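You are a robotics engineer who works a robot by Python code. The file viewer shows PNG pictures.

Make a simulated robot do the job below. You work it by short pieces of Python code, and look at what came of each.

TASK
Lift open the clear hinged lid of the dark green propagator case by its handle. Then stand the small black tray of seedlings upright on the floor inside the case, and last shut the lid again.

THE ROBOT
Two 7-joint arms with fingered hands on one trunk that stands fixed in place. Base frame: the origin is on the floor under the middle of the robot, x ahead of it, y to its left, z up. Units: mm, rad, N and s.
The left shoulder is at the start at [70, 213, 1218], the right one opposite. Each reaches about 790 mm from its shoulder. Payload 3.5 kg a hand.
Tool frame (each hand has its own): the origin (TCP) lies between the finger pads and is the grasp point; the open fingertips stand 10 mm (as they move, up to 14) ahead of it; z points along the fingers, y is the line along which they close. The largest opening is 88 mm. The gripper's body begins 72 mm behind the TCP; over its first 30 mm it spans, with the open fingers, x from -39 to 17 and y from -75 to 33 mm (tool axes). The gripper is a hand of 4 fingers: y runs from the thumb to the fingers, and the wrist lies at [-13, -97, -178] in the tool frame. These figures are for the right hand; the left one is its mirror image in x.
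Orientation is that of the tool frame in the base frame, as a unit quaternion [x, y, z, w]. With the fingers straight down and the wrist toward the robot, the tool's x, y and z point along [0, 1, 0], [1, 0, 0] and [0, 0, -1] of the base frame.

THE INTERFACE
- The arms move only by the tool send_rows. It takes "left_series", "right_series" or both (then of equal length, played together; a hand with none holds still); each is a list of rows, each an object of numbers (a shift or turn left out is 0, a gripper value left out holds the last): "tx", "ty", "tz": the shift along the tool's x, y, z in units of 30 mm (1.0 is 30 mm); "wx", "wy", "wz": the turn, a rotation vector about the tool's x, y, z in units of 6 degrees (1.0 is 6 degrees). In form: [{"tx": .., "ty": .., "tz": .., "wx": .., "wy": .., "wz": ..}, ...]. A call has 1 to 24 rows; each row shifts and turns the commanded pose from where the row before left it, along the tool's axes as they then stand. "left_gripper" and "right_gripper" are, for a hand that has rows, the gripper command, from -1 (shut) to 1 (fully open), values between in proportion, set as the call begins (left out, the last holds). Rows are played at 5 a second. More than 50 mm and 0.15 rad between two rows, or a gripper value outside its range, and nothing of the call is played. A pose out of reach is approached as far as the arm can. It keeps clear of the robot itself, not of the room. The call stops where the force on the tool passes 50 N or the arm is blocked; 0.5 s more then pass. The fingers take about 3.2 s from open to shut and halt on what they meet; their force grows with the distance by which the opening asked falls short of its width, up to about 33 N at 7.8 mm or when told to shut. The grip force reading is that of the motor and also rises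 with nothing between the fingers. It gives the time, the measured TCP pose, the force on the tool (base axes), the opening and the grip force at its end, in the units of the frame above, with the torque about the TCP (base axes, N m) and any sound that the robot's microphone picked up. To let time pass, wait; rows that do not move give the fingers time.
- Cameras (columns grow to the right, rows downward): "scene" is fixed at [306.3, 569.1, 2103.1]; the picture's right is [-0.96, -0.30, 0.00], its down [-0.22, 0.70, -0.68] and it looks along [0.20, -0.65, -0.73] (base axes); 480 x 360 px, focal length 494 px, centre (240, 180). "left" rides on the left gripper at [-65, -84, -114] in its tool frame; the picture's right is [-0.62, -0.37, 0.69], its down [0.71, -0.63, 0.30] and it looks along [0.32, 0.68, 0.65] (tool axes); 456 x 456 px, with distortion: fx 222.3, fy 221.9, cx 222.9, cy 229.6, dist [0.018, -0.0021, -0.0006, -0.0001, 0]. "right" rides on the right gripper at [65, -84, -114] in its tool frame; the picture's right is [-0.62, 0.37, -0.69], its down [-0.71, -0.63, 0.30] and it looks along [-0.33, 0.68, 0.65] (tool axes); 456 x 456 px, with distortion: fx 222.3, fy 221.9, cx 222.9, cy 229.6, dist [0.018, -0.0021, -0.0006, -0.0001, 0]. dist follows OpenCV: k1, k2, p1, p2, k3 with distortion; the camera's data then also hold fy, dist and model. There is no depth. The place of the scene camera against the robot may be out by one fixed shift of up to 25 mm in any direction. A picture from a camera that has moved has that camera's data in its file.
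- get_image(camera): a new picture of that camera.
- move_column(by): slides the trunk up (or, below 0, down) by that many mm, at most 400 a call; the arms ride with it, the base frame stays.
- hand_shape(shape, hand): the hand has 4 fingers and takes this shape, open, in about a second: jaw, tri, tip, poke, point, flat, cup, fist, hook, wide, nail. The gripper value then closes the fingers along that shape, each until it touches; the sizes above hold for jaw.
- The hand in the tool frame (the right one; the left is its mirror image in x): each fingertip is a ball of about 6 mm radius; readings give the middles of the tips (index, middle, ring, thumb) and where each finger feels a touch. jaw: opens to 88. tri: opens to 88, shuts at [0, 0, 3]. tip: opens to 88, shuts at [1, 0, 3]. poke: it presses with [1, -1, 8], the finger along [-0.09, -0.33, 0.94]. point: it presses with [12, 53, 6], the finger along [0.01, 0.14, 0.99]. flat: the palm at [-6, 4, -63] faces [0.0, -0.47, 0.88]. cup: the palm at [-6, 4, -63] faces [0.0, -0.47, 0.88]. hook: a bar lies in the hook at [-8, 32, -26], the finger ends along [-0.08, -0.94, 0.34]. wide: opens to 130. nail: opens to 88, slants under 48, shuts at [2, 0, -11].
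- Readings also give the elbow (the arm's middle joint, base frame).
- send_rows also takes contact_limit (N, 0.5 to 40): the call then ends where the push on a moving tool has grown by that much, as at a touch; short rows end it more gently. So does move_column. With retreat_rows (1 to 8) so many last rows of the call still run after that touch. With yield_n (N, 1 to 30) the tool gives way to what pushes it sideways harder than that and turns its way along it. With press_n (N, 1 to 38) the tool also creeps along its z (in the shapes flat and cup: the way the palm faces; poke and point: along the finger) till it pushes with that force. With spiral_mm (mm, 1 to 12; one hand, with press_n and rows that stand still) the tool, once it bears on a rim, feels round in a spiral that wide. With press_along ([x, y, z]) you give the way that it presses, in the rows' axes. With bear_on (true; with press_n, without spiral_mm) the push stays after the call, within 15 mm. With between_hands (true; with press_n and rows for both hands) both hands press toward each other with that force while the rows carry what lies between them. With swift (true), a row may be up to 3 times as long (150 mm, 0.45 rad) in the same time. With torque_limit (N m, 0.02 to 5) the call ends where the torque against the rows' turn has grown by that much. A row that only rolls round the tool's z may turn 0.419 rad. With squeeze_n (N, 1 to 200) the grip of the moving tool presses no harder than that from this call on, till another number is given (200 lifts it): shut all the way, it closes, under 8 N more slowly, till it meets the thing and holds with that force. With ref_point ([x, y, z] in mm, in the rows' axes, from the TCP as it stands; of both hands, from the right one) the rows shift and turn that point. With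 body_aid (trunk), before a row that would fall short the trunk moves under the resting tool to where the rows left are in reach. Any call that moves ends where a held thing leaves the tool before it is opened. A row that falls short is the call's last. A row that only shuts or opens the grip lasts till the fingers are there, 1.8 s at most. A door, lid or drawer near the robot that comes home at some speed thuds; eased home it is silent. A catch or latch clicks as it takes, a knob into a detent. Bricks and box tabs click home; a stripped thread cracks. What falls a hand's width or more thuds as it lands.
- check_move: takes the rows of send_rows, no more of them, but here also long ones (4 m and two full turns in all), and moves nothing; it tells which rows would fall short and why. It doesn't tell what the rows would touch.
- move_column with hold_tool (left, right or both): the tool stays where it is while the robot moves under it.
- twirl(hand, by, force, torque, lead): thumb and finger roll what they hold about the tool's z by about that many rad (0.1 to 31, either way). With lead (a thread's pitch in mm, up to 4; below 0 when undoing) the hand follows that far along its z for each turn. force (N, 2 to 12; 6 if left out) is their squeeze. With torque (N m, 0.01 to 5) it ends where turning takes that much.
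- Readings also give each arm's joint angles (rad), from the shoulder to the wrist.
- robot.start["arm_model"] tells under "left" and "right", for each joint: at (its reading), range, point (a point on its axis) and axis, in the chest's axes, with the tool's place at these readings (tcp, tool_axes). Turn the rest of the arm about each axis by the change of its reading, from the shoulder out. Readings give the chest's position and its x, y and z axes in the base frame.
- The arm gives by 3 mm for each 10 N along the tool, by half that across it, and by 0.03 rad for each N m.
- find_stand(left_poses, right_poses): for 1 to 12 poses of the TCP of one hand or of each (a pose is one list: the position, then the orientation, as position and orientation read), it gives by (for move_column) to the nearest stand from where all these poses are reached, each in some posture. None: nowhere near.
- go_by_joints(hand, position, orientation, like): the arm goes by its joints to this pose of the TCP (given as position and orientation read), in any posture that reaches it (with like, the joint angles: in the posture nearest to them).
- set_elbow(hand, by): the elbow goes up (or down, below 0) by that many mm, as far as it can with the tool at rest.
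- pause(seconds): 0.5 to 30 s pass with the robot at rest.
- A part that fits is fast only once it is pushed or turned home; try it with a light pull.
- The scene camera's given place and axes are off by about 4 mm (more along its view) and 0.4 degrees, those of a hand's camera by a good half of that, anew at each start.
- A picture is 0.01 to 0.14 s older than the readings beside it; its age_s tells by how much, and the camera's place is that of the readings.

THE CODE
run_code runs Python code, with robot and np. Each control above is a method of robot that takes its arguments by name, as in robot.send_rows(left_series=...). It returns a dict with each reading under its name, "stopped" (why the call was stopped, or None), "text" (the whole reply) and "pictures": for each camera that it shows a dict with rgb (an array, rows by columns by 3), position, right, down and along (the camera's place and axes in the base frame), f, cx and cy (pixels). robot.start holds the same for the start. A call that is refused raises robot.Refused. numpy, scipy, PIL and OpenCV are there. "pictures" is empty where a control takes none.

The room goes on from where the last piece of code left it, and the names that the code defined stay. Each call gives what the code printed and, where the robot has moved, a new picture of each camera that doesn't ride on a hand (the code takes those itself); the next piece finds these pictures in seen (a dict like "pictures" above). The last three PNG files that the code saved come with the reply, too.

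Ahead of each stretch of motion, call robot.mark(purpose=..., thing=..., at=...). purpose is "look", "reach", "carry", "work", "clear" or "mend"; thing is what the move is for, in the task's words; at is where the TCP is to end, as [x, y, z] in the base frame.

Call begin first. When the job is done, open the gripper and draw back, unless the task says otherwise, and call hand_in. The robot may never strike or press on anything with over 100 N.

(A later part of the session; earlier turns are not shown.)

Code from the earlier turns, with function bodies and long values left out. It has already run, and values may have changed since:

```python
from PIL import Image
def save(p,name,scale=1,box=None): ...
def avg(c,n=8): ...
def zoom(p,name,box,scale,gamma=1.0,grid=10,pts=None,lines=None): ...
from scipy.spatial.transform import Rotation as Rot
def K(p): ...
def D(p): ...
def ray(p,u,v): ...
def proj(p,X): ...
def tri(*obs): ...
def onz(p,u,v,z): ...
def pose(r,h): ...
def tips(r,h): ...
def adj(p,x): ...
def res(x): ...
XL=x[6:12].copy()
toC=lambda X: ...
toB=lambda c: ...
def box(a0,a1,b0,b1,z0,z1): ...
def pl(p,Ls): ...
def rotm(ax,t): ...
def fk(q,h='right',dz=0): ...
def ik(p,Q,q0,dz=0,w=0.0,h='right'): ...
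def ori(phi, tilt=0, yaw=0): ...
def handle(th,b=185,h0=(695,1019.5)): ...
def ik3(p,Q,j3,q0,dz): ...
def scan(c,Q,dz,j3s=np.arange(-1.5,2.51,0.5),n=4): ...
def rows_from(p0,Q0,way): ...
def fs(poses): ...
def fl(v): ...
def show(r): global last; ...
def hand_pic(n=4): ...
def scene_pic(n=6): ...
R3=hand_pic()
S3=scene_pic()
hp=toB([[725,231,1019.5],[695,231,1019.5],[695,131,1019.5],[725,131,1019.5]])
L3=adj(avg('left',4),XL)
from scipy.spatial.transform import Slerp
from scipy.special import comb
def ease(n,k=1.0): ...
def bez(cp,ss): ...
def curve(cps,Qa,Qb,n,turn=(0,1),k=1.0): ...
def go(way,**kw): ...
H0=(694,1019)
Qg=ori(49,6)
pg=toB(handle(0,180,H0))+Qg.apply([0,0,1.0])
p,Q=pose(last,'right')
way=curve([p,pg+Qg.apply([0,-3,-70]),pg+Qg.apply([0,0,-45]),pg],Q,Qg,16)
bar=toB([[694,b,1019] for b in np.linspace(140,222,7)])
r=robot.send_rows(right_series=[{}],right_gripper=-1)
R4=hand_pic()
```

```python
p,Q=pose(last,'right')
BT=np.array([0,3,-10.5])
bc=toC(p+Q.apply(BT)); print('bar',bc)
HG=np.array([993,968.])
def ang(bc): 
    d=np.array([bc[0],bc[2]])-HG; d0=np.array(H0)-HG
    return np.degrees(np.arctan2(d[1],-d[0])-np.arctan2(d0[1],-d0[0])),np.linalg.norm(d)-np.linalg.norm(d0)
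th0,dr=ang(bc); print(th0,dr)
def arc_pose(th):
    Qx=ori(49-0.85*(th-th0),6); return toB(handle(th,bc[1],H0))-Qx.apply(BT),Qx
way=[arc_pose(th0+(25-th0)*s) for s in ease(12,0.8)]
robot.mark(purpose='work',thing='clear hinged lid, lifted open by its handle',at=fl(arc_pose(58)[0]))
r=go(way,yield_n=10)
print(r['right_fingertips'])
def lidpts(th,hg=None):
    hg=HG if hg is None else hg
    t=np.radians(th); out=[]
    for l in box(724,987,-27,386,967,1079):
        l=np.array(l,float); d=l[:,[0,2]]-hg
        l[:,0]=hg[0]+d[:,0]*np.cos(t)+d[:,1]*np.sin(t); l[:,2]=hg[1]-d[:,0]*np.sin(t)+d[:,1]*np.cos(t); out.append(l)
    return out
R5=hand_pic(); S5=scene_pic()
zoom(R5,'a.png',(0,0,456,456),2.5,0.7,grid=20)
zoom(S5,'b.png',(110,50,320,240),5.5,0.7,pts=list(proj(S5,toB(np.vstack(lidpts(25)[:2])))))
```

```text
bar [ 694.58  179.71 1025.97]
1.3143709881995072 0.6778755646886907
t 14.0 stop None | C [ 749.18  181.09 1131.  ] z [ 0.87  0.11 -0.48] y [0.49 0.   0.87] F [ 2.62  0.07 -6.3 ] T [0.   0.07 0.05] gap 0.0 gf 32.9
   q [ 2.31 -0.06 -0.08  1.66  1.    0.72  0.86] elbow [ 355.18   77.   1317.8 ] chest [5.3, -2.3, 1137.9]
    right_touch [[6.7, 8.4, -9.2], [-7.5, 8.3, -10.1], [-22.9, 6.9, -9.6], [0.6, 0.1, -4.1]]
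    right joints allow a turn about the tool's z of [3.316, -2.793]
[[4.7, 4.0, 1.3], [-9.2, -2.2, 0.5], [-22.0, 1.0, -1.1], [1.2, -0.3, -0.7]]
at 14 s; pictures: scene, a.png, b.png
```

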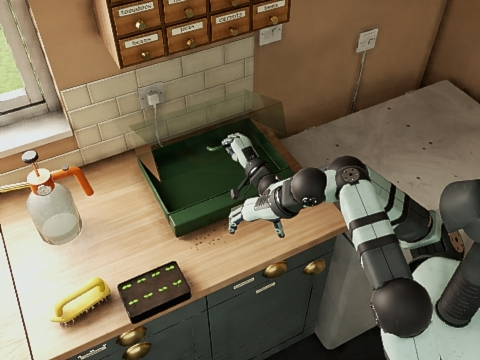

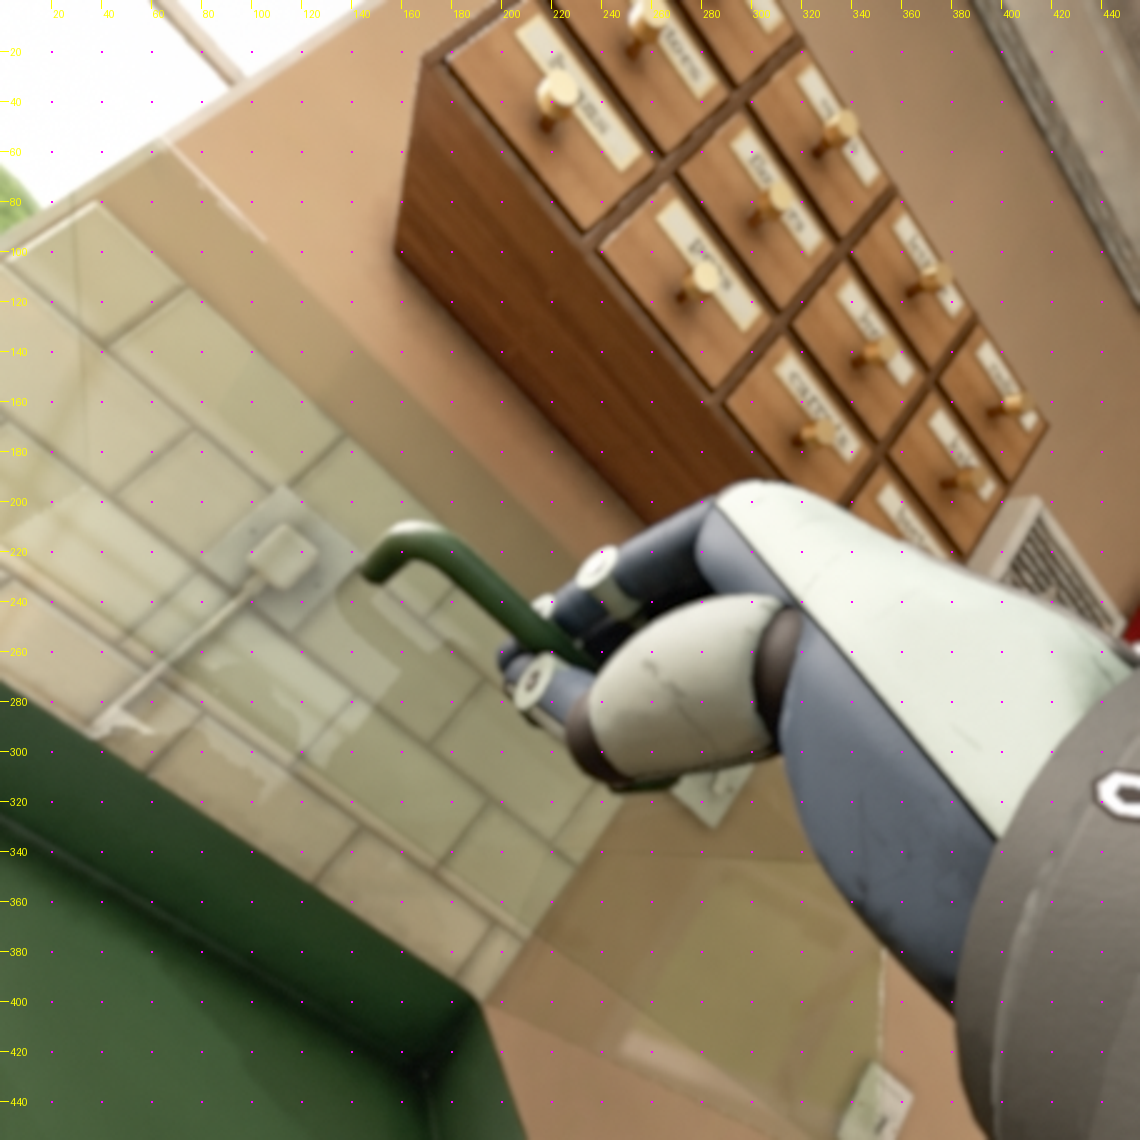

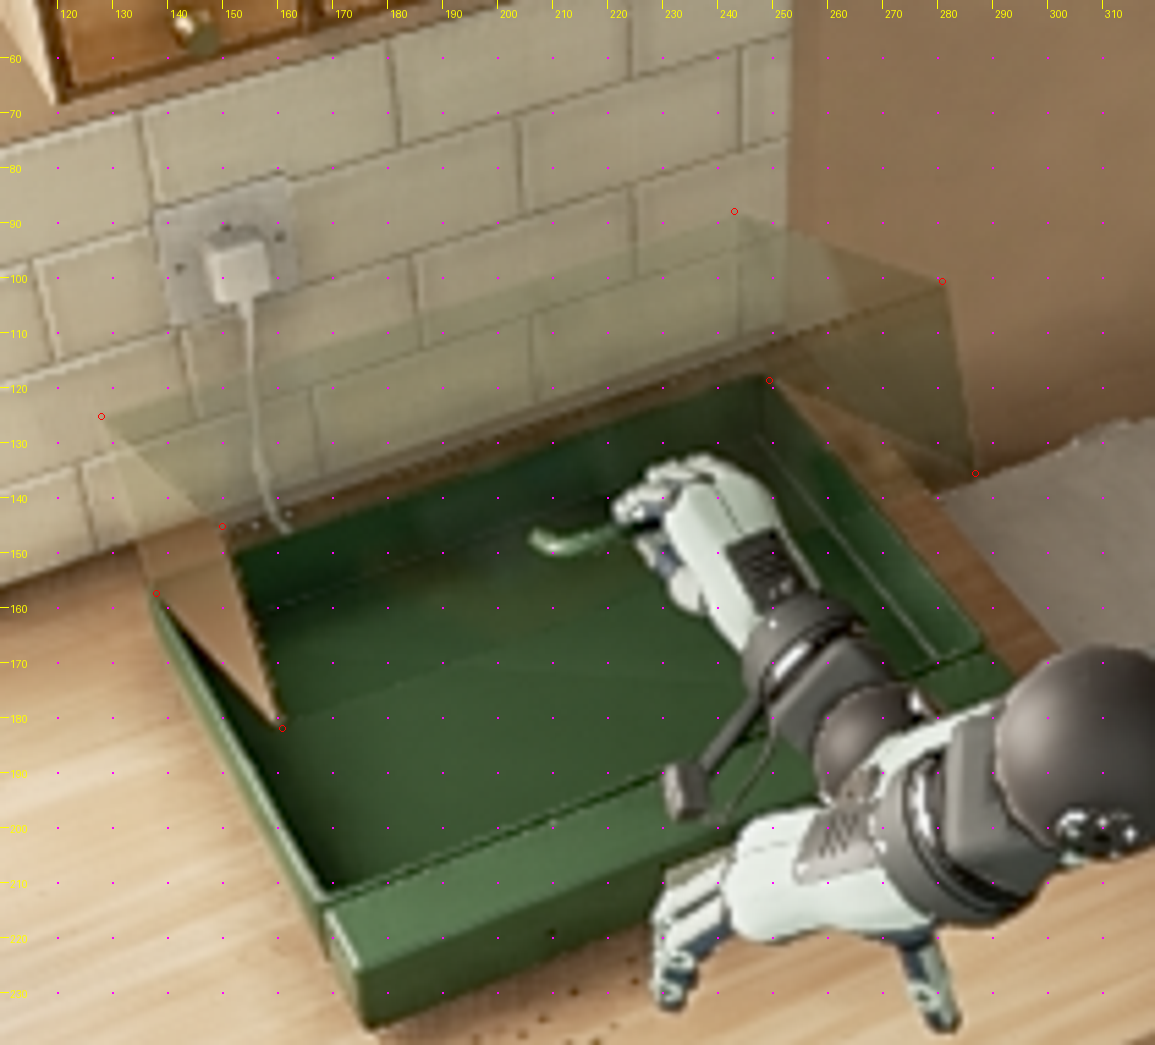

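```python
def ftan(r,key='right_wrist_force'):
    p,Q=pose(r,'right'); b_=toC(p+Q.apply(BT)); d=np.array([b_[0],b_[2]])-HG; d/=np.linalg.norm(d); F=toC(r[key])[[0,2]]
    print('angle,dr',ang(b_),'F tangential(open +)',round(F@[d[1],-d[0]],2),'radial(out +)',round(F@d,2))
ftan(last)
p,Q=pose(last,'right')
print(robot.check_move(right_series=rows_from(p,Q,[arc_pose(t) for t in (40,50,56,58,60,62,64)]))['text'])
way=[arc_pose(25+(58-25)*s) for s in ease(16,0.8)]
way=[(pp+np.array([0,0,-0.7]),qq) for pp,qq in way]
r=go(way+[way[-1]]*3,yield_n=10); ftan(r); 
if 'right_mean force' in r: ftan(r,'right_mean force')
print(r['right_fingertips'])
R5=hand_pic(); S5=scene_pic()
zoom(R5,'a.png',(0,0,456,456),2.5,0.7,grid=20)
zoom(S5,'b.png',(100,40,320,240),5.5,0.7,pts=list(proj(S5,toB(np.vstack(lidpts(58)[:2])))))
```

```text
angle,dr (np.float64(24.48605951095208), np.float64(0.6248482156389059)) F tangential(open +) -3.74 radial(out +) -5.7
right hand would fall short: row 7 (row 7: the arm is stretched; short by 9.0 mm and 0.017 rad; no clear posture reaches the last pose from here; with body_aid the robot looks for a place from which the rows are in reach)
right fingertips at the last pose, as now bent (base frame): [[778.0, -517.0, 1268.0], [769.0, -527.0, 1262.0], [759.0, -536.0, 1265.0], [774.0, -518.0, 1263.0]]
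t 16.7 stop stopped in row 11 (right hand): the held thing left the tool; the commanded pose is now the measured one | C [ 829.08  180.1  1203.  ] z [ 0.97  0.1  -0.2 ] y [0.2  0.   0.98] F [  3.04  -0.64 -13.2 ] T [-0.01 -0.2   0.03] gap 0.0 gf 33.1
   q [ 2.12  0.02 -0.25  1.2   0.92  0.82  0.73] elbow [ 398.45   78.84 1268.  ] chest [5.1, -1.9, 1138.0]
    right_touch [[6.6, 5.8, -14.2], None, [-23.0, 5.1, -15.0], [1.0, -4.4, -17.1]]
    right joints allow a turn about the tool's z of [0.873, -2.618]
    stopped in row 11 (right hand) the held thing left the tool; the commanded pose is now the measured one
angle,dr (np.float64(44.453633013047764), np.float64(-7.1152603879106096)) F tangential(open +) -5.27 radial(out +) -12.48
[[4.8, 1.7, 1.6], [-8.2, -4.0, 0.8], [-22.2, -3.2, -1.7], [0.1, -0.3, -1.2]]
at 17 s; pictures: scene, a.png, b.png
```

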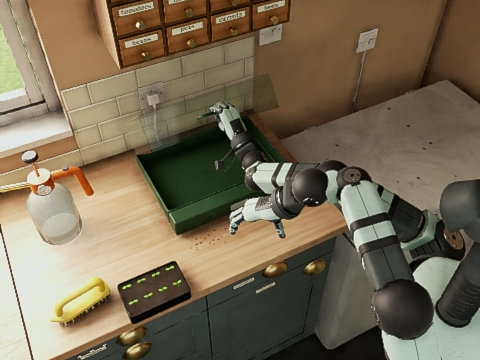

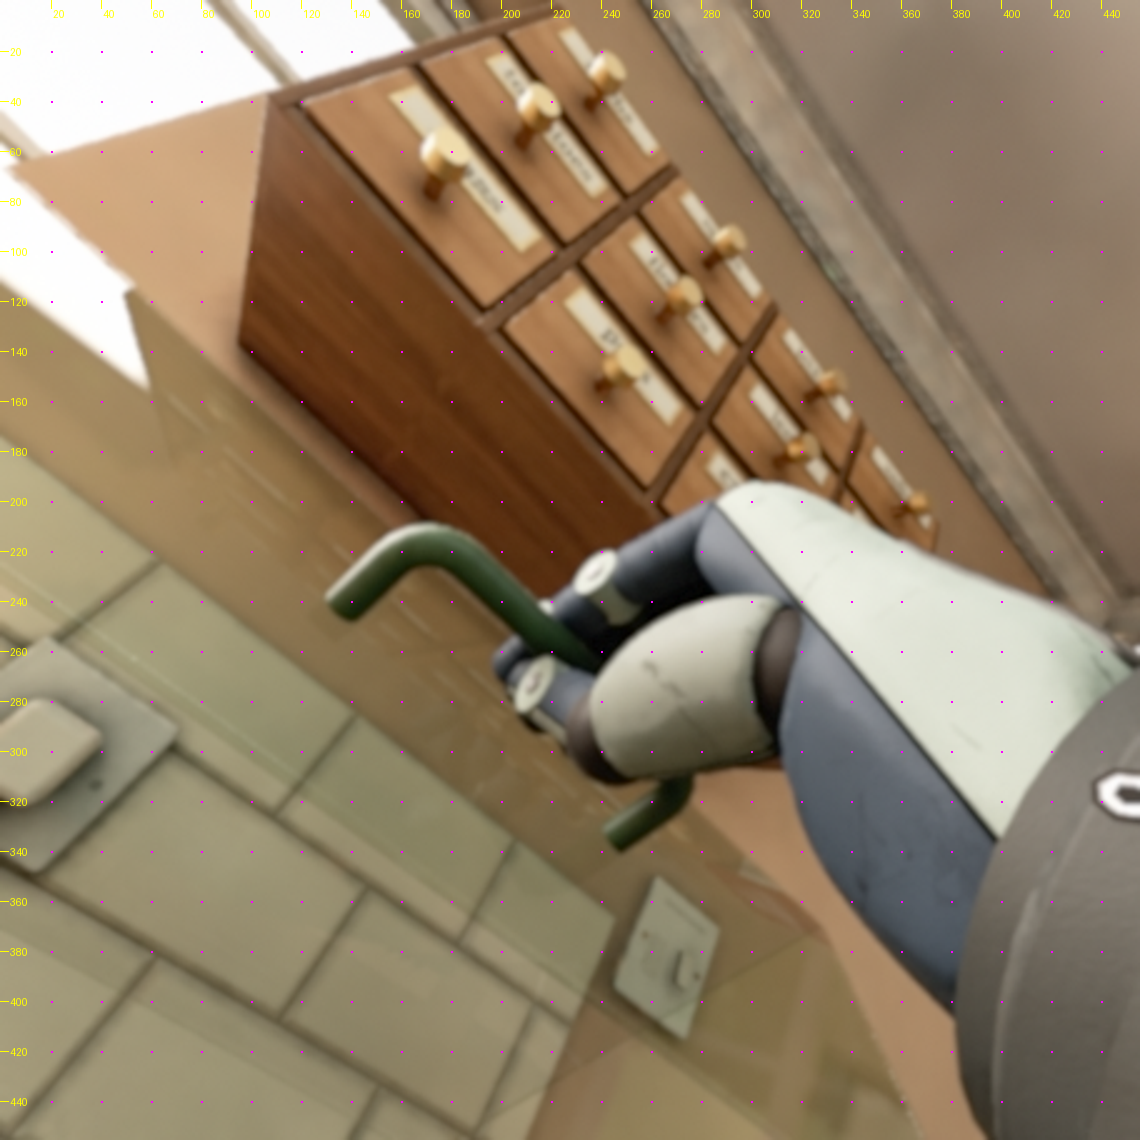

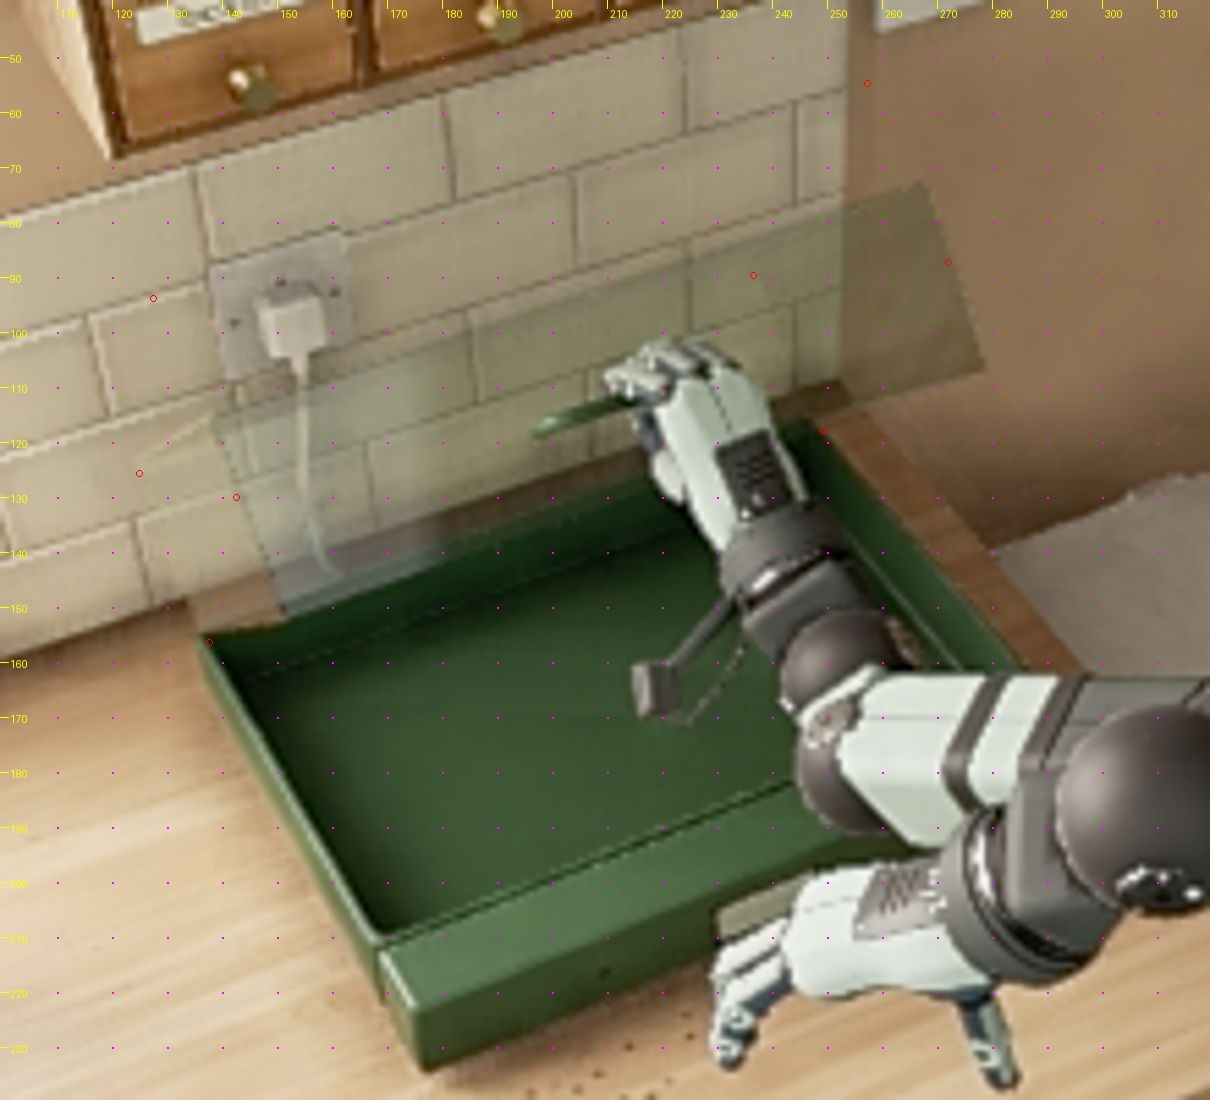

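```python
L5=adj(avg('left',4),XL)
def pair(pa,pb,name,box_,sc,g=0.7):
    zoom(pa,'t1.jpg',box_,sc,g); zoom(pb,'t2.jpg',box_,sc,g)
    a,b=Image.open('t1.jpg'),Image.open('t2.jpg'); im=Image.new('RGB',(a.width*2,a.height)); im.paste(a,(0,0)); im.paste(b,(a.width,0)); im.save(name)
pair(S3,S5,'a.png',(125,140,225,250),8)
pair(L3,L5,'b.png',(290,0,456,170),5)
pair(S3,S5,'c.png',(225,95,305,185),9)
print(L3['position'],L5['position'])
print(robot.get_image(camera='scene')['text'])
```

```text
[ 381.87 -113.85 1370.15] [ 381.87 -113.45 1370.05]
taken
at 17 s; pictures: a.png, b.png, c.png
```

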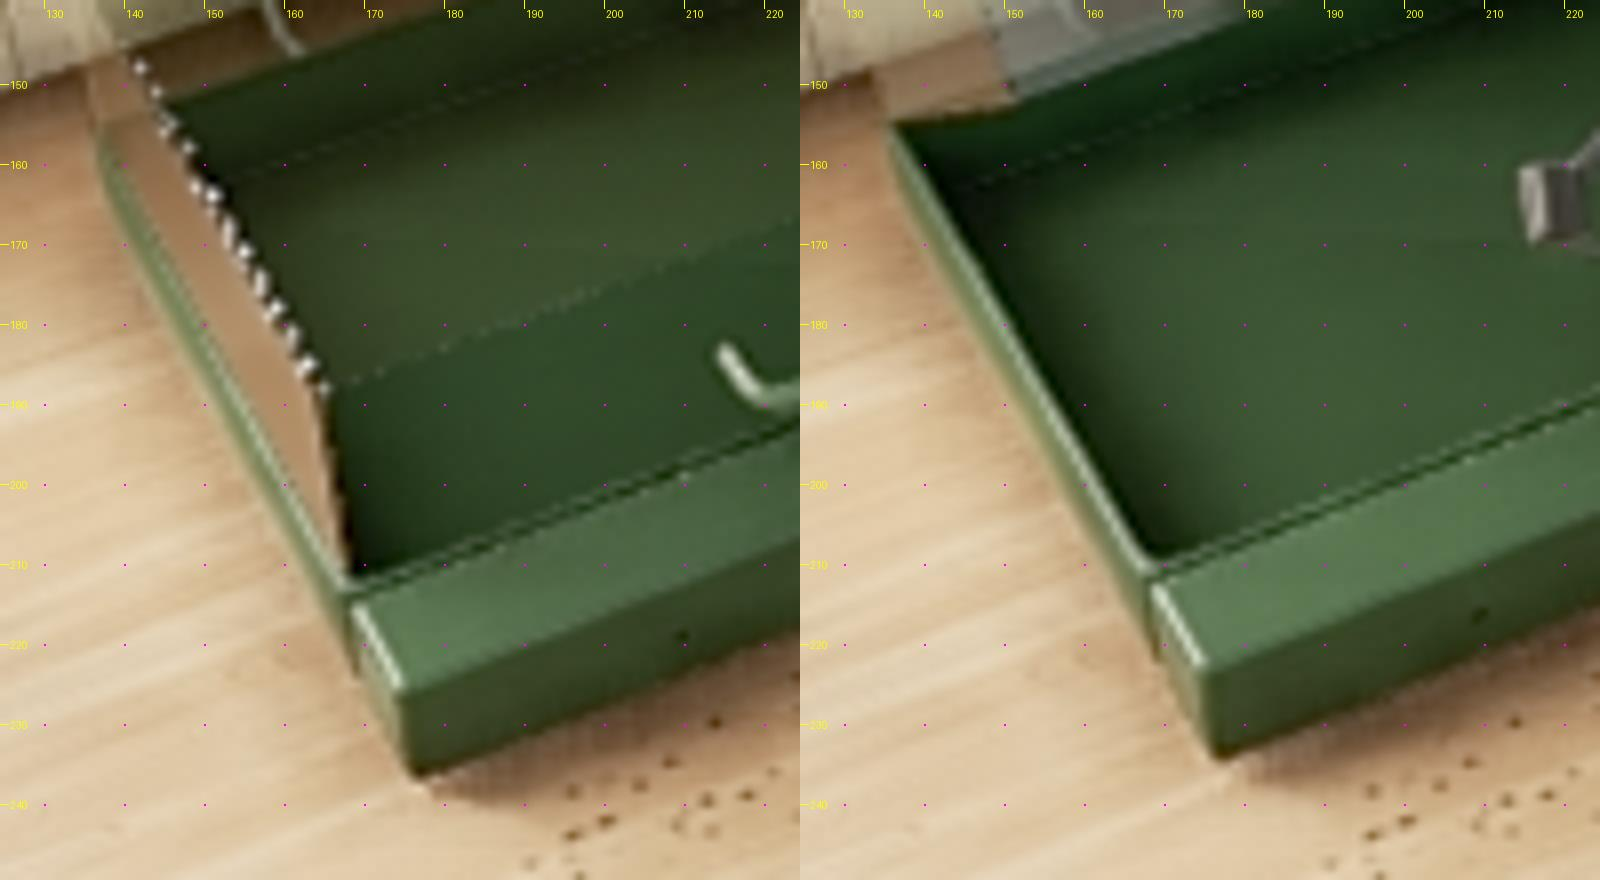

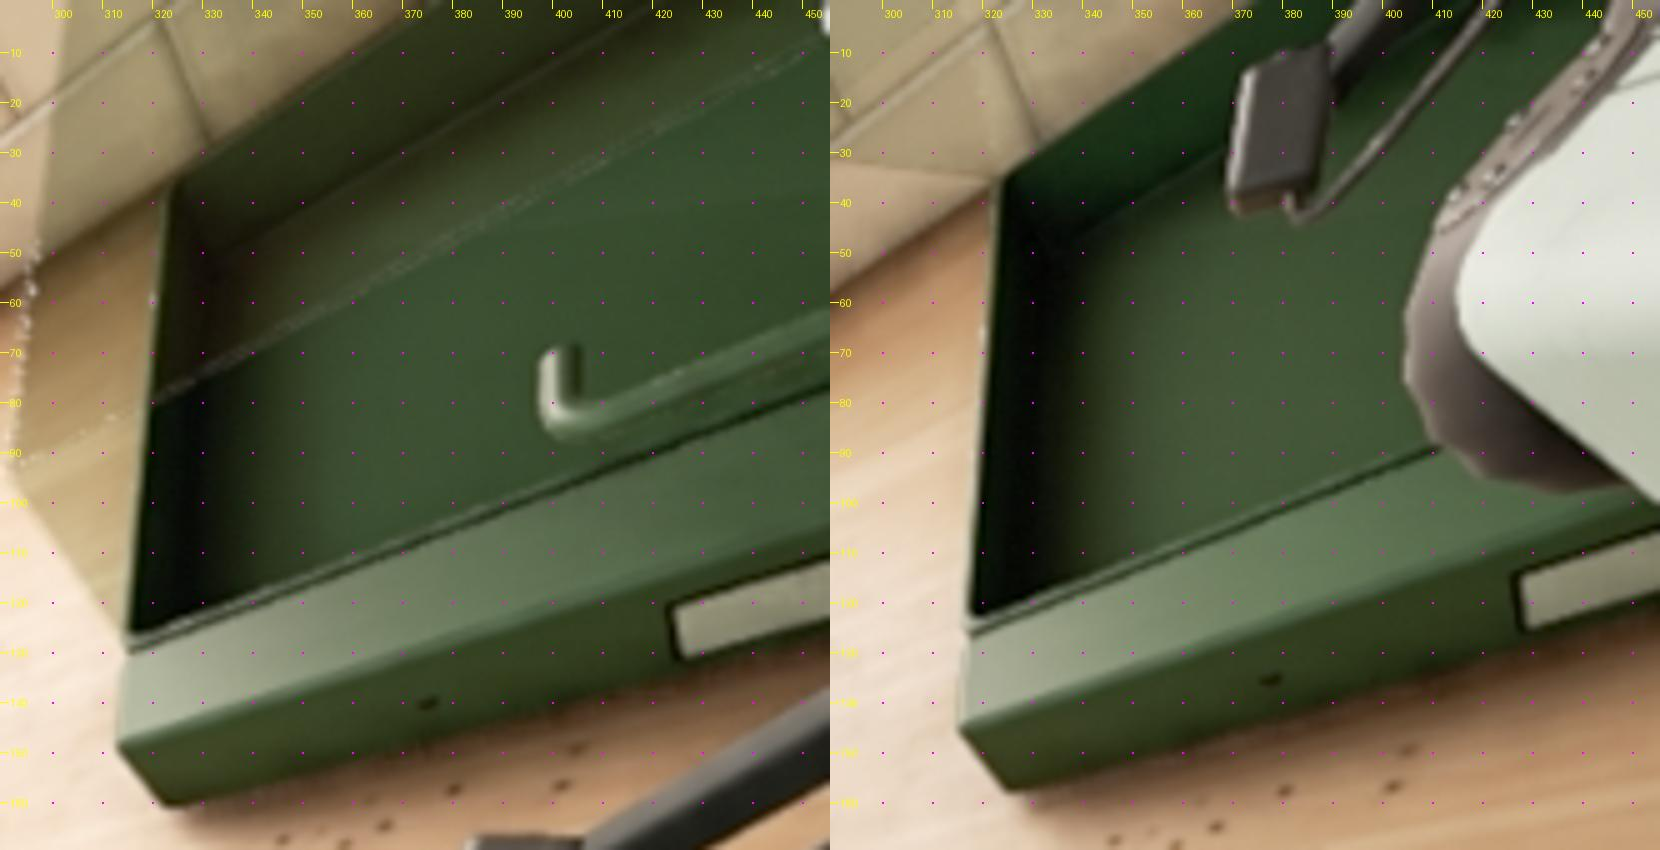

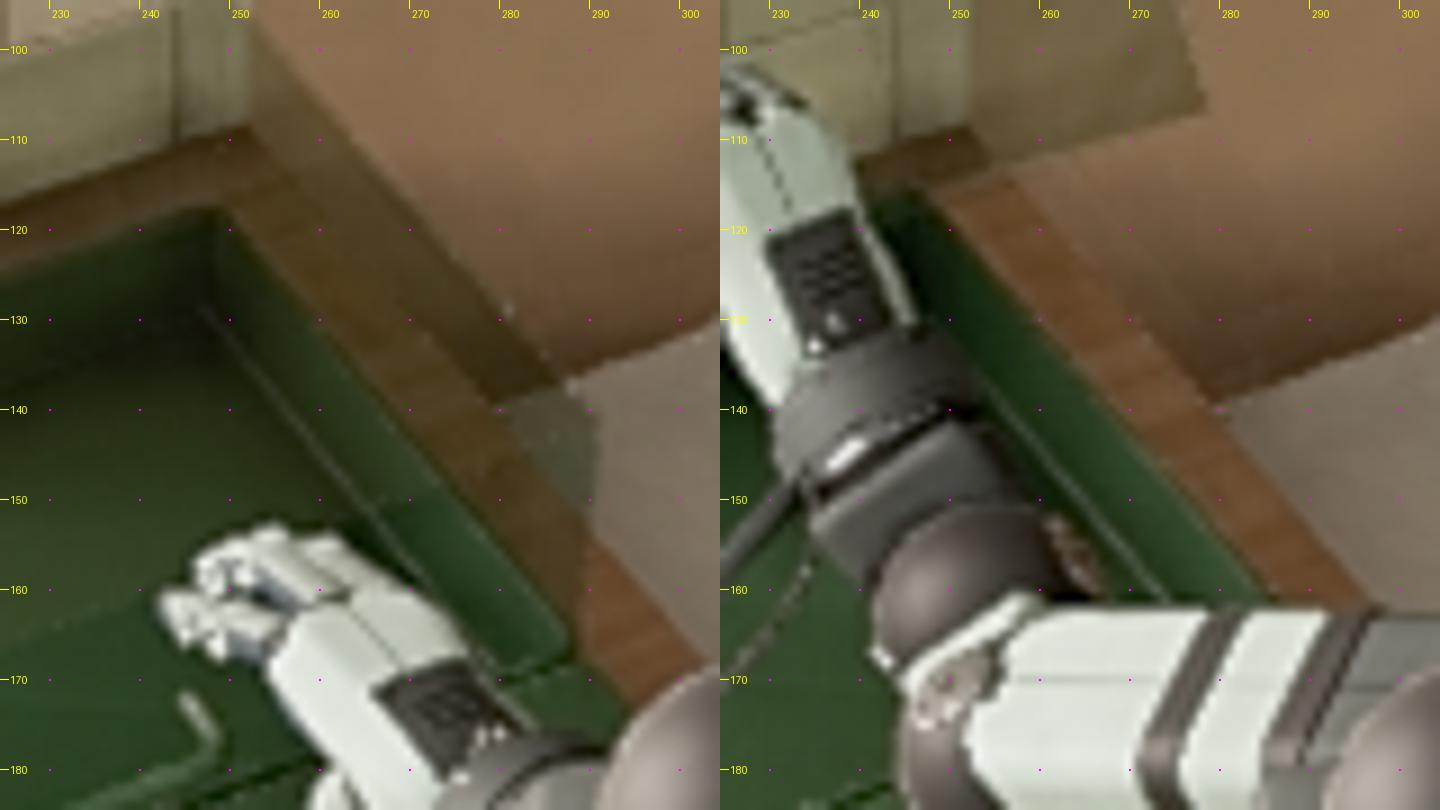

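```python
def T2(s,l,Sx,Lx): 
    X,e=tri((Sx,*s),(Lx,*l)); return toC(X),e
print('dot',T2((209.7,218.8),(375,140.3),S3,L3),T2((209.5,216.1),(377.7,135.4),S5,L5))
print('cFLb',T2((176.3,236.6),(322,161),S3,L3),T2((177,234.4),(324.7,158.2),S5,L5))
print('cFLt',T2((174.4,225.2),(313,148.5),S3,L3),T2((175,222.7),(315.3,145.3),S5,L5))
print('bFLt',T2((168.5,214.2),(315,130),S3,L3),T2((168.7,211.8),(317.3,126.7),S5,L5))
print('bBLt',T2((136,155.5),(323,35.8),S3,L3),T2((135.5,154.7),(323.3,35),S5,L5))
print(toC(onz(S3,248.5,117,966)),toC(onz(S5,247,115,966)))
print('lid FL bottom',toC(onz(S5,151.5,152,1153)))
def onb(p,u,v,b):
    o,d=ray(p,u,v); o,d=toC(o),toC(d); return o+d*(b-o[1])/d[1]
print(onb(S5,151.5,152,385),onb(S5,137.3,115,385),onb(S5,278.7,106.5,-28),onb(S5,267,72,-28),onb(S5,125.5,124.5,385))
print('handle roots',toC(tri((R5,135,242),(S5,197,118))[0]),onb(R5,135,242,229),onb(R5,246,334,129),onb(R5,200,235,195))
```

```text
dot (array([669.12, 280.05, 941.12]), [array([-0.,  0.]), array([-0.,  0.])]) (array([678.05, 276.3 , 941.29]), [array([0. , 0.1]), array([-0. , -0.2])])
cFLb (array([673.85, 388.37, 915.42]), [array([-0., -0.]), array([-0.,  0.])]) (array([679.93, 383.38, 914.94]), [array([0. , 0.2]), array([-0.1, -0.2])])
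cFLt (array([676.06, 387.79, 966.78]), [array([0. , 0.2]), array([-0. , -0.2])]) (array([681.72, 383.17, 968.1 ]), [array([0.1, 0.4]), array([-0.1, -0.6])])
bFLt (array([723.03, 387.19, 966.29]), [array([-0., -0.]), array([-0. ,  0.1])]) (array([730.57, 383.34, 965.79]), [array([0. , 0.2]), array([-0. , -0.3])])
bBLt (array([999.9 , 388.2 , 968.99]), [array([ 0. , -0.2]), array([-0.1,  0.4])]) (array([1004.63,  388.57,  967.65]), [array([-0.,  0.]), array([ 0., -0.])])
[1000.56  -30.79  966.  ] [1012.72  -31.31  966.  ]
lid FL bottom [ 799.98  384.4  1153.  ]
[ 797.54  385.   1155.36] [ 879.96  385.   1226.1 ] [ 807.23  -28.   1151.73] [ 884.19  -28.   1228.91] [1076.42  385.   1041.59]
handle roots [ 835.74  228.45 1186.33] [ 822.97  229.   1182.41] [ 834.95  129.   1186.71] [ 855.48  195.   1230.82]
at 17 s; pictures: none, as the robot has not moved
```

```python
r=robot.pause(seconds=0.5); show(r)
BT=np.array([0,0.6,-15.5]); HG=np.array([1000,969.]); H0=(702,1019)
ftan(r,'right_mean force'); print(r['right_fingertips'])
```

```text
t 17.2 stop None | C [ 829.29  179.46 1203.5 ] z [ 0.97  0.1  -0.2 ] y [0.2  0.   0.98] F [ -0.71  -2.12 -13.6 ] T [ 0.03 -0.23  0.04] gap 0.0 gf 33.7
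   q [ 2.12  0.02 -0.25  1.2   0.92  0.81  0.73] elbow [ 396.62   78.14 1267.8 ] chest [5.9, -3.6, 1138.0]
    left_mean force [0.16, 0.16, -0.37]
    right_mean force [-2.29, -1.01, -12.67]
    right_touch [[6.8, 5.4, -16.0], None, None, [1.1, -4.7, -17.0]]
angle,dr (np.float64(42.5357753421351), np.float64(-0.15166833875434804)) F tangential(open +) -8.5 radial(out +) -9.44
[[4.8, 1.7, 1.6], [-8.2, -4.0, 0.8], [-22.1, -4.5, -3.0], [0.1, -0.3, -1.2]]
at 17 s; pictures: scene
```

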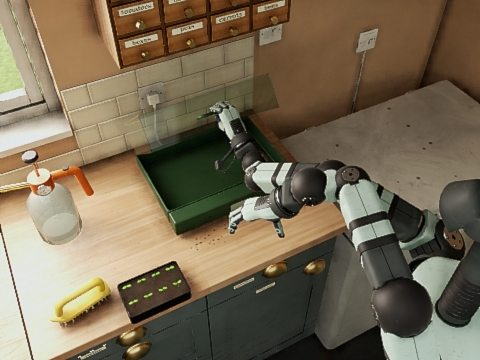

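```python
for uv in [(154.3,104),(155,115),(156,128),(157,137),(159,143),(162,147)]: print('S',onb(S3,*uv,282))
for uv in [(164,168),(150,183),(138,196),(127,207)]: print('R3',onb(R3,*uv,282))
print(toC(tri((S3,154.3,104),(R3,164,168))[0]))
print('lid corner',tri((S5,125.5,124.5),(L5,291,31))[1],toC(tri((S5,125.5,124.5),(L5,291,31))[0]))
R6=hand_pic(6); S6=scene_pic(10); L6=adj(avg('left',8),XL)
zoom(L6,'a.png',(240,0,380,110),8,0.8)
zoom(S6,'b.png',(110,85,190,165),13,0.9)
zoom(R6,'c.png',(0,230,230,456),5,0.8)
```

```text
S [1064.96  282.   1095.66]
S [1078.52  282.   1039.82]
S [1093.4   282.    970.99]
S [1100.22  282.    923.66]
S [1087.02  282.    905.66]
S [1056.47  282.    911.77]
R3 [1070.09  282.   1089.87]
R3 [1076.51  282.   1036.15]
R3 [1085.    282.    987.17]
R3 [1078.68  282.    947.09]
[1070.91  281.2  1090.27]
lid corner [array([-0.9, 12.4]), array([  1.1, -22.8])] [ 981.39  414.23 1076.03]
at 17 s; pictures: a.png, b.png, c.png
```

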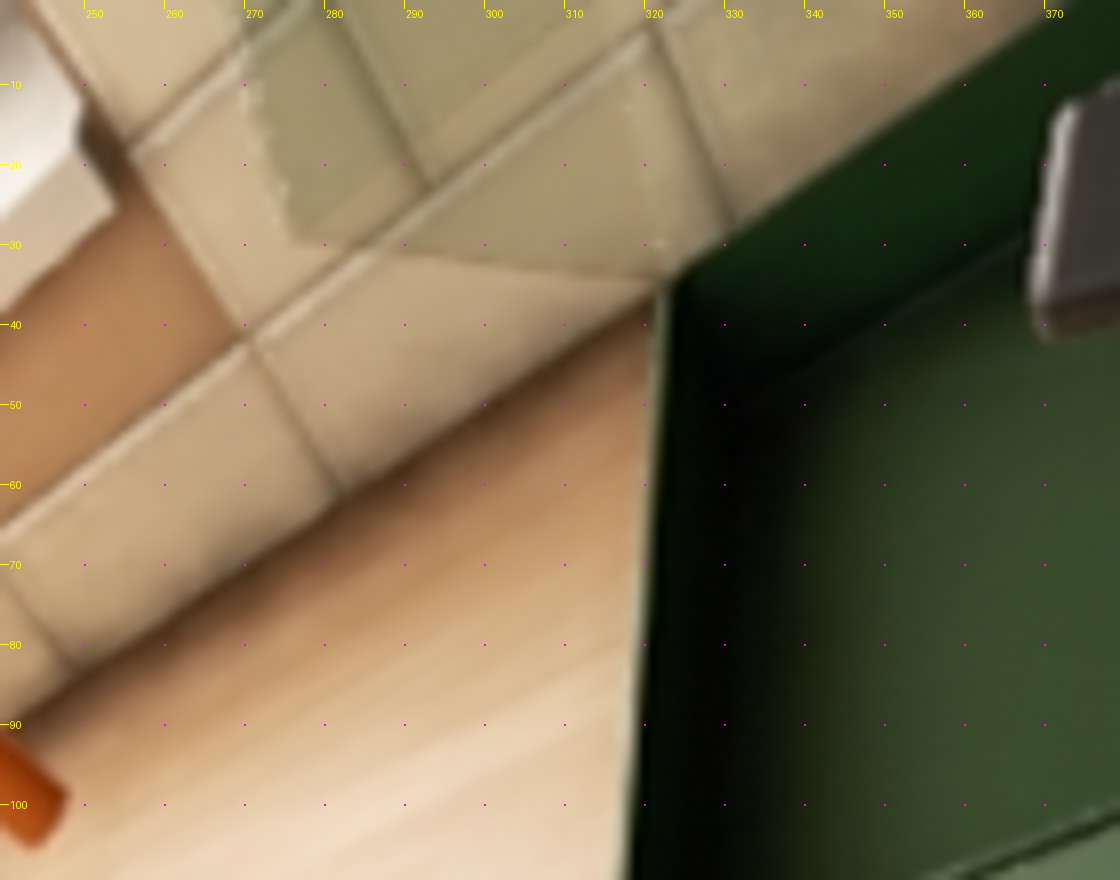

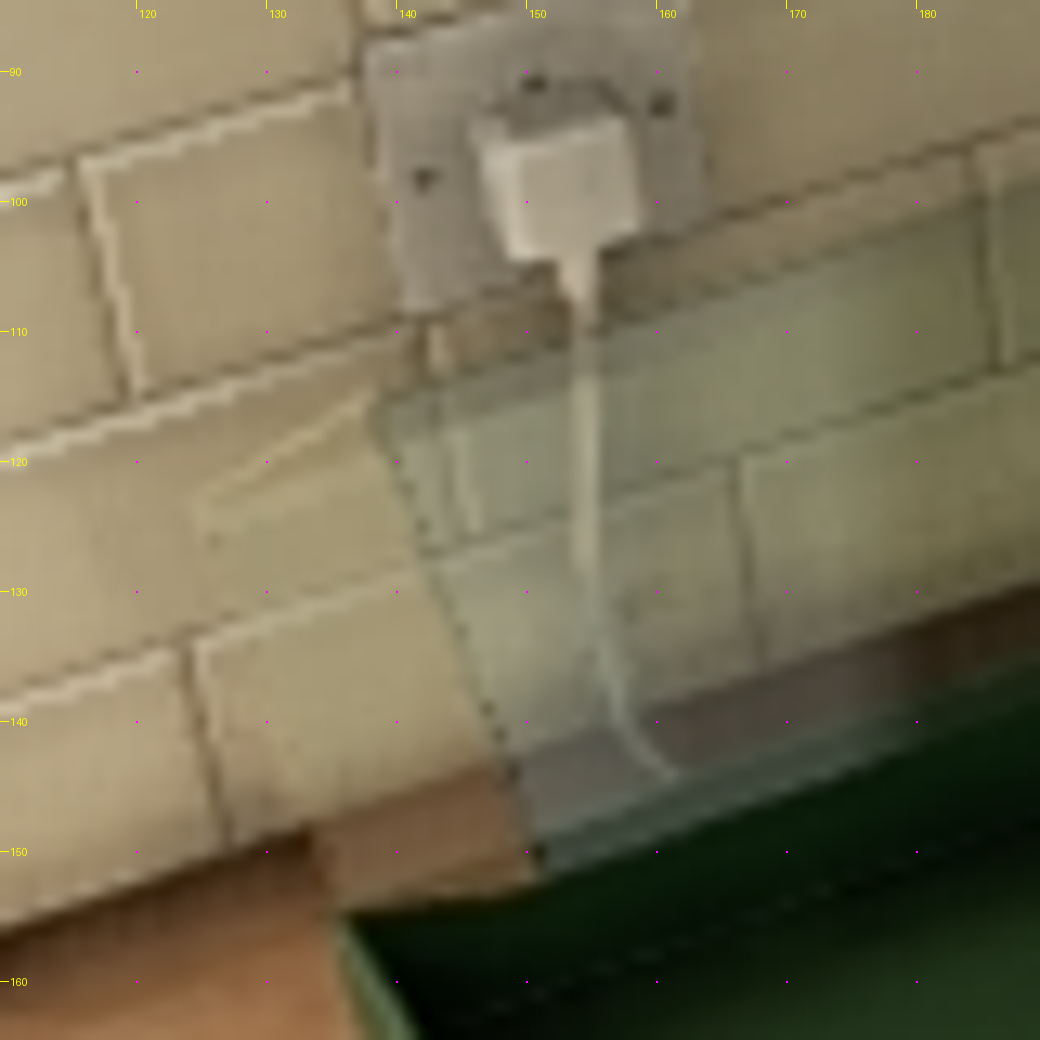

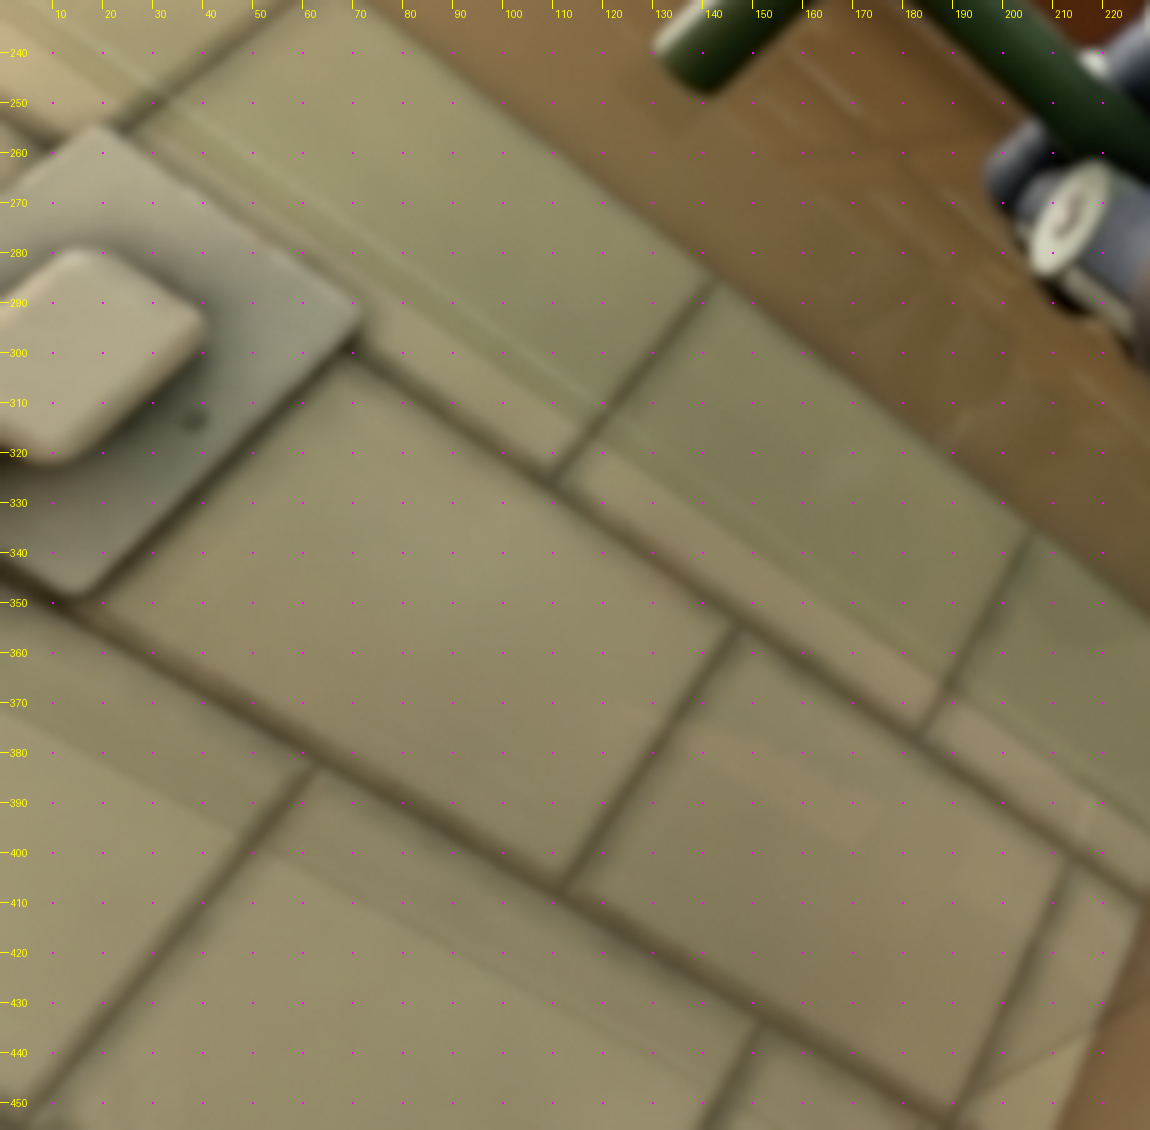

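```python
p,Q=pose(last,'right')
tg=p+toB([-1.2,0,-2.6])
robot.mark(purpose='work',thing='clear hinged lid, eased off its stop',at=fl(tg))
r=go([(p+(tg-p)*.5,Q),(tg,Q),(tg,Q),(tg,Q),(tg,Q)]); ftan(r,'right_mean force'); print(r['right_fingertips'])
```

```text
t 18.3 stop None | C [ 829.01  179.46 1203.1 ] z [ 0.97  0.1  -0.2 ] y [0.2  0.   0.98] F [  1.27  -2.12 -10.3 ] T [ 0.01 -0.13  0.03] gap 0.0 gf 32.8
   q [ 2.12  0.02 -0.25  1.21  0.92  0.82  0.73] elbow [ 396.62   78.14 1267.8 ] chest [5.9, -3.6, 1138.1]
    left_mean force [0.01, 0.17, -0.18]
    right_mean force [-0.45, -2.34, -9.99]
    right_touch [[6.5, 5.4, -14.0], None, [-22.9, 4.5, -15.8], [0.7, -4.1, -17.5]]
    right joints allow a turn about the tool's z of [1.047, -2.618]
angle,dr (np.float64(42.443376177860685), np.float64(-0.3055333102078066)) F tangential(open +) -5.1 radial(out +) -8.69
[[4.8, 1.7, 1.6], [-8.2, -4.0, 0.8], [-22.1, -4.5, -3.0], [0.1, -0.3, -1.2]]
at 18 s; pictures: scene
```

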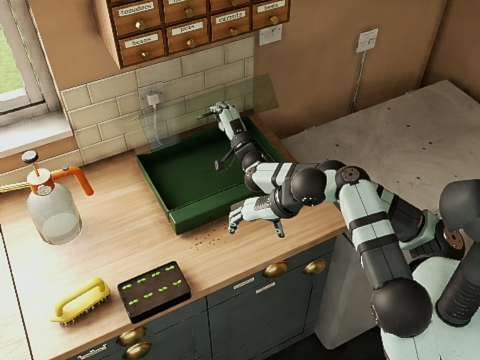

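```python
p,Q=pose(last,'right')
tg=p+toB([-1.5,0,-4.0])
r=go([(p+(tg-p)*.5,Q),(tg,Q),(tg,Q),(tg,Q),(tg,Q)]); ftan(r,'right_mean force'); ftan(r); print(r['right_fingertips'])
```

```text
t 19.4 stop None | C [ 828.66  180.67 1201.8 ] z [ 0.98  0.1  -0.19] y [0.2  0.   0.98] F [ 5.23 -0.14 -5.3 ] T [ 0.03 -0.04  0.06] gap 0.0 gf 32.8
   q [ 2.12  0.02 -0.24  1.21  0.93  0.82  0.74] elbow [ 396.12   78.21 1268.6 ] chest [5.8, -3.7, 1138.1]
    left_mean force [-0.12, 0.12, 0.23]
    right_mean force [2.26, -4.84, -4.96]
    right_touch [[6.6, 5.9, -14.1], None, [-23.5, 5.9, -16.3], [0.1, -2.9, -17.0]]
    right joints allow a turn about the tool's z of [0.873, -2.618]
angle,dr (np.float64(42.22928502680435), np.float64(-1.1459390957425626)) F tangential(open +) 0.87 radial(out +) -7.0
angle,dr (np.float64(42.22928502680435), np.float64(-1.1459390957425626)) F tangential(open +) 0.83 radial(out +) -7.4
[[4.8, 1.7, 1.6], [-8.9, -3.0, 1.1], [-22.0, -2.1, -2.1], [-0.5, 1.1, -1.0]]
at 19 s; pictures: scene
```

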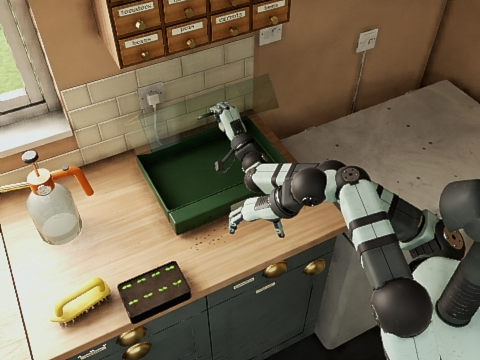

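```python
p,Q=pose(last,'right')
pback=p+Q.apply([0,0,-60])
robot.mark(purpose='clear',thing='handle of the clear lid',at=fl(pback))
r=robot.send_rows(right_series=[{}],right_gripper=-0.62); show(r); print(r['right_fingertips'])
R7=hand_pic(); S7=scene_pic()
zoom(R7,'a.png',(110,170,310,370),4,0.7,grid=20)
pair(S6,S7,'b.png',(110,60,300,245),4)
p,Q=pose(last,'right')
for tilt,b in [(22,500),(25,500),(25,505),(28,505),(25,495)]:
    Qt=ori(90,tilt)
    way=[(pback,Q)]+curve([pback,toB([640,190,1180]),toB([525,b-50,1090]),toB([525,b-10,1000])],Q,Qt,10,k=0)+[(toB([525,b,960]),Qt),(toB([525,b,930]),Qt)]
    print(tilt,b,robot.check_move(right_series=rows_from(p,Q,way))['text'].split('\n')[0])
```

```text
t 21.9 stop None | C [ 827.03  179.89 1202.9 ] z [ 0.97  0.11 -0.2 ] y [0.2  0.   0.98] F [-2.97 -1.27  1.3 ] T [ 0.03 -0.   -0.01] gap 16.4 gf 0.0
   q [ 2.11  0.02 -0.25  1.2   0.92  0.82  0.74] elbow [ 397.68   78.91 1268.3 ] chest [3.0, -2.0, 1138.4]
    left_mean force [0.07, 0.0, 0.01]
    right_mean force [0.0, -0.54, -1.96]
    right_touch [None, None, None, [3.4, -15.4, 10.2]]
    right joints allow a turn about the tool's z of [1.047, -2.618]
[[5.3, 13.6, 4.0], [-10.6, 14.0, 3.0], [-23.4, 15.3, -0.4], [0.0, -12.9, 1.7]]
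22 500 every row is in reach
25 500 every row is in reach
25 505 every row is in reach
28 505 every row is in reach
25 495 every row is in reach
at 22 s; pictures: scene, a.png, b.png
```

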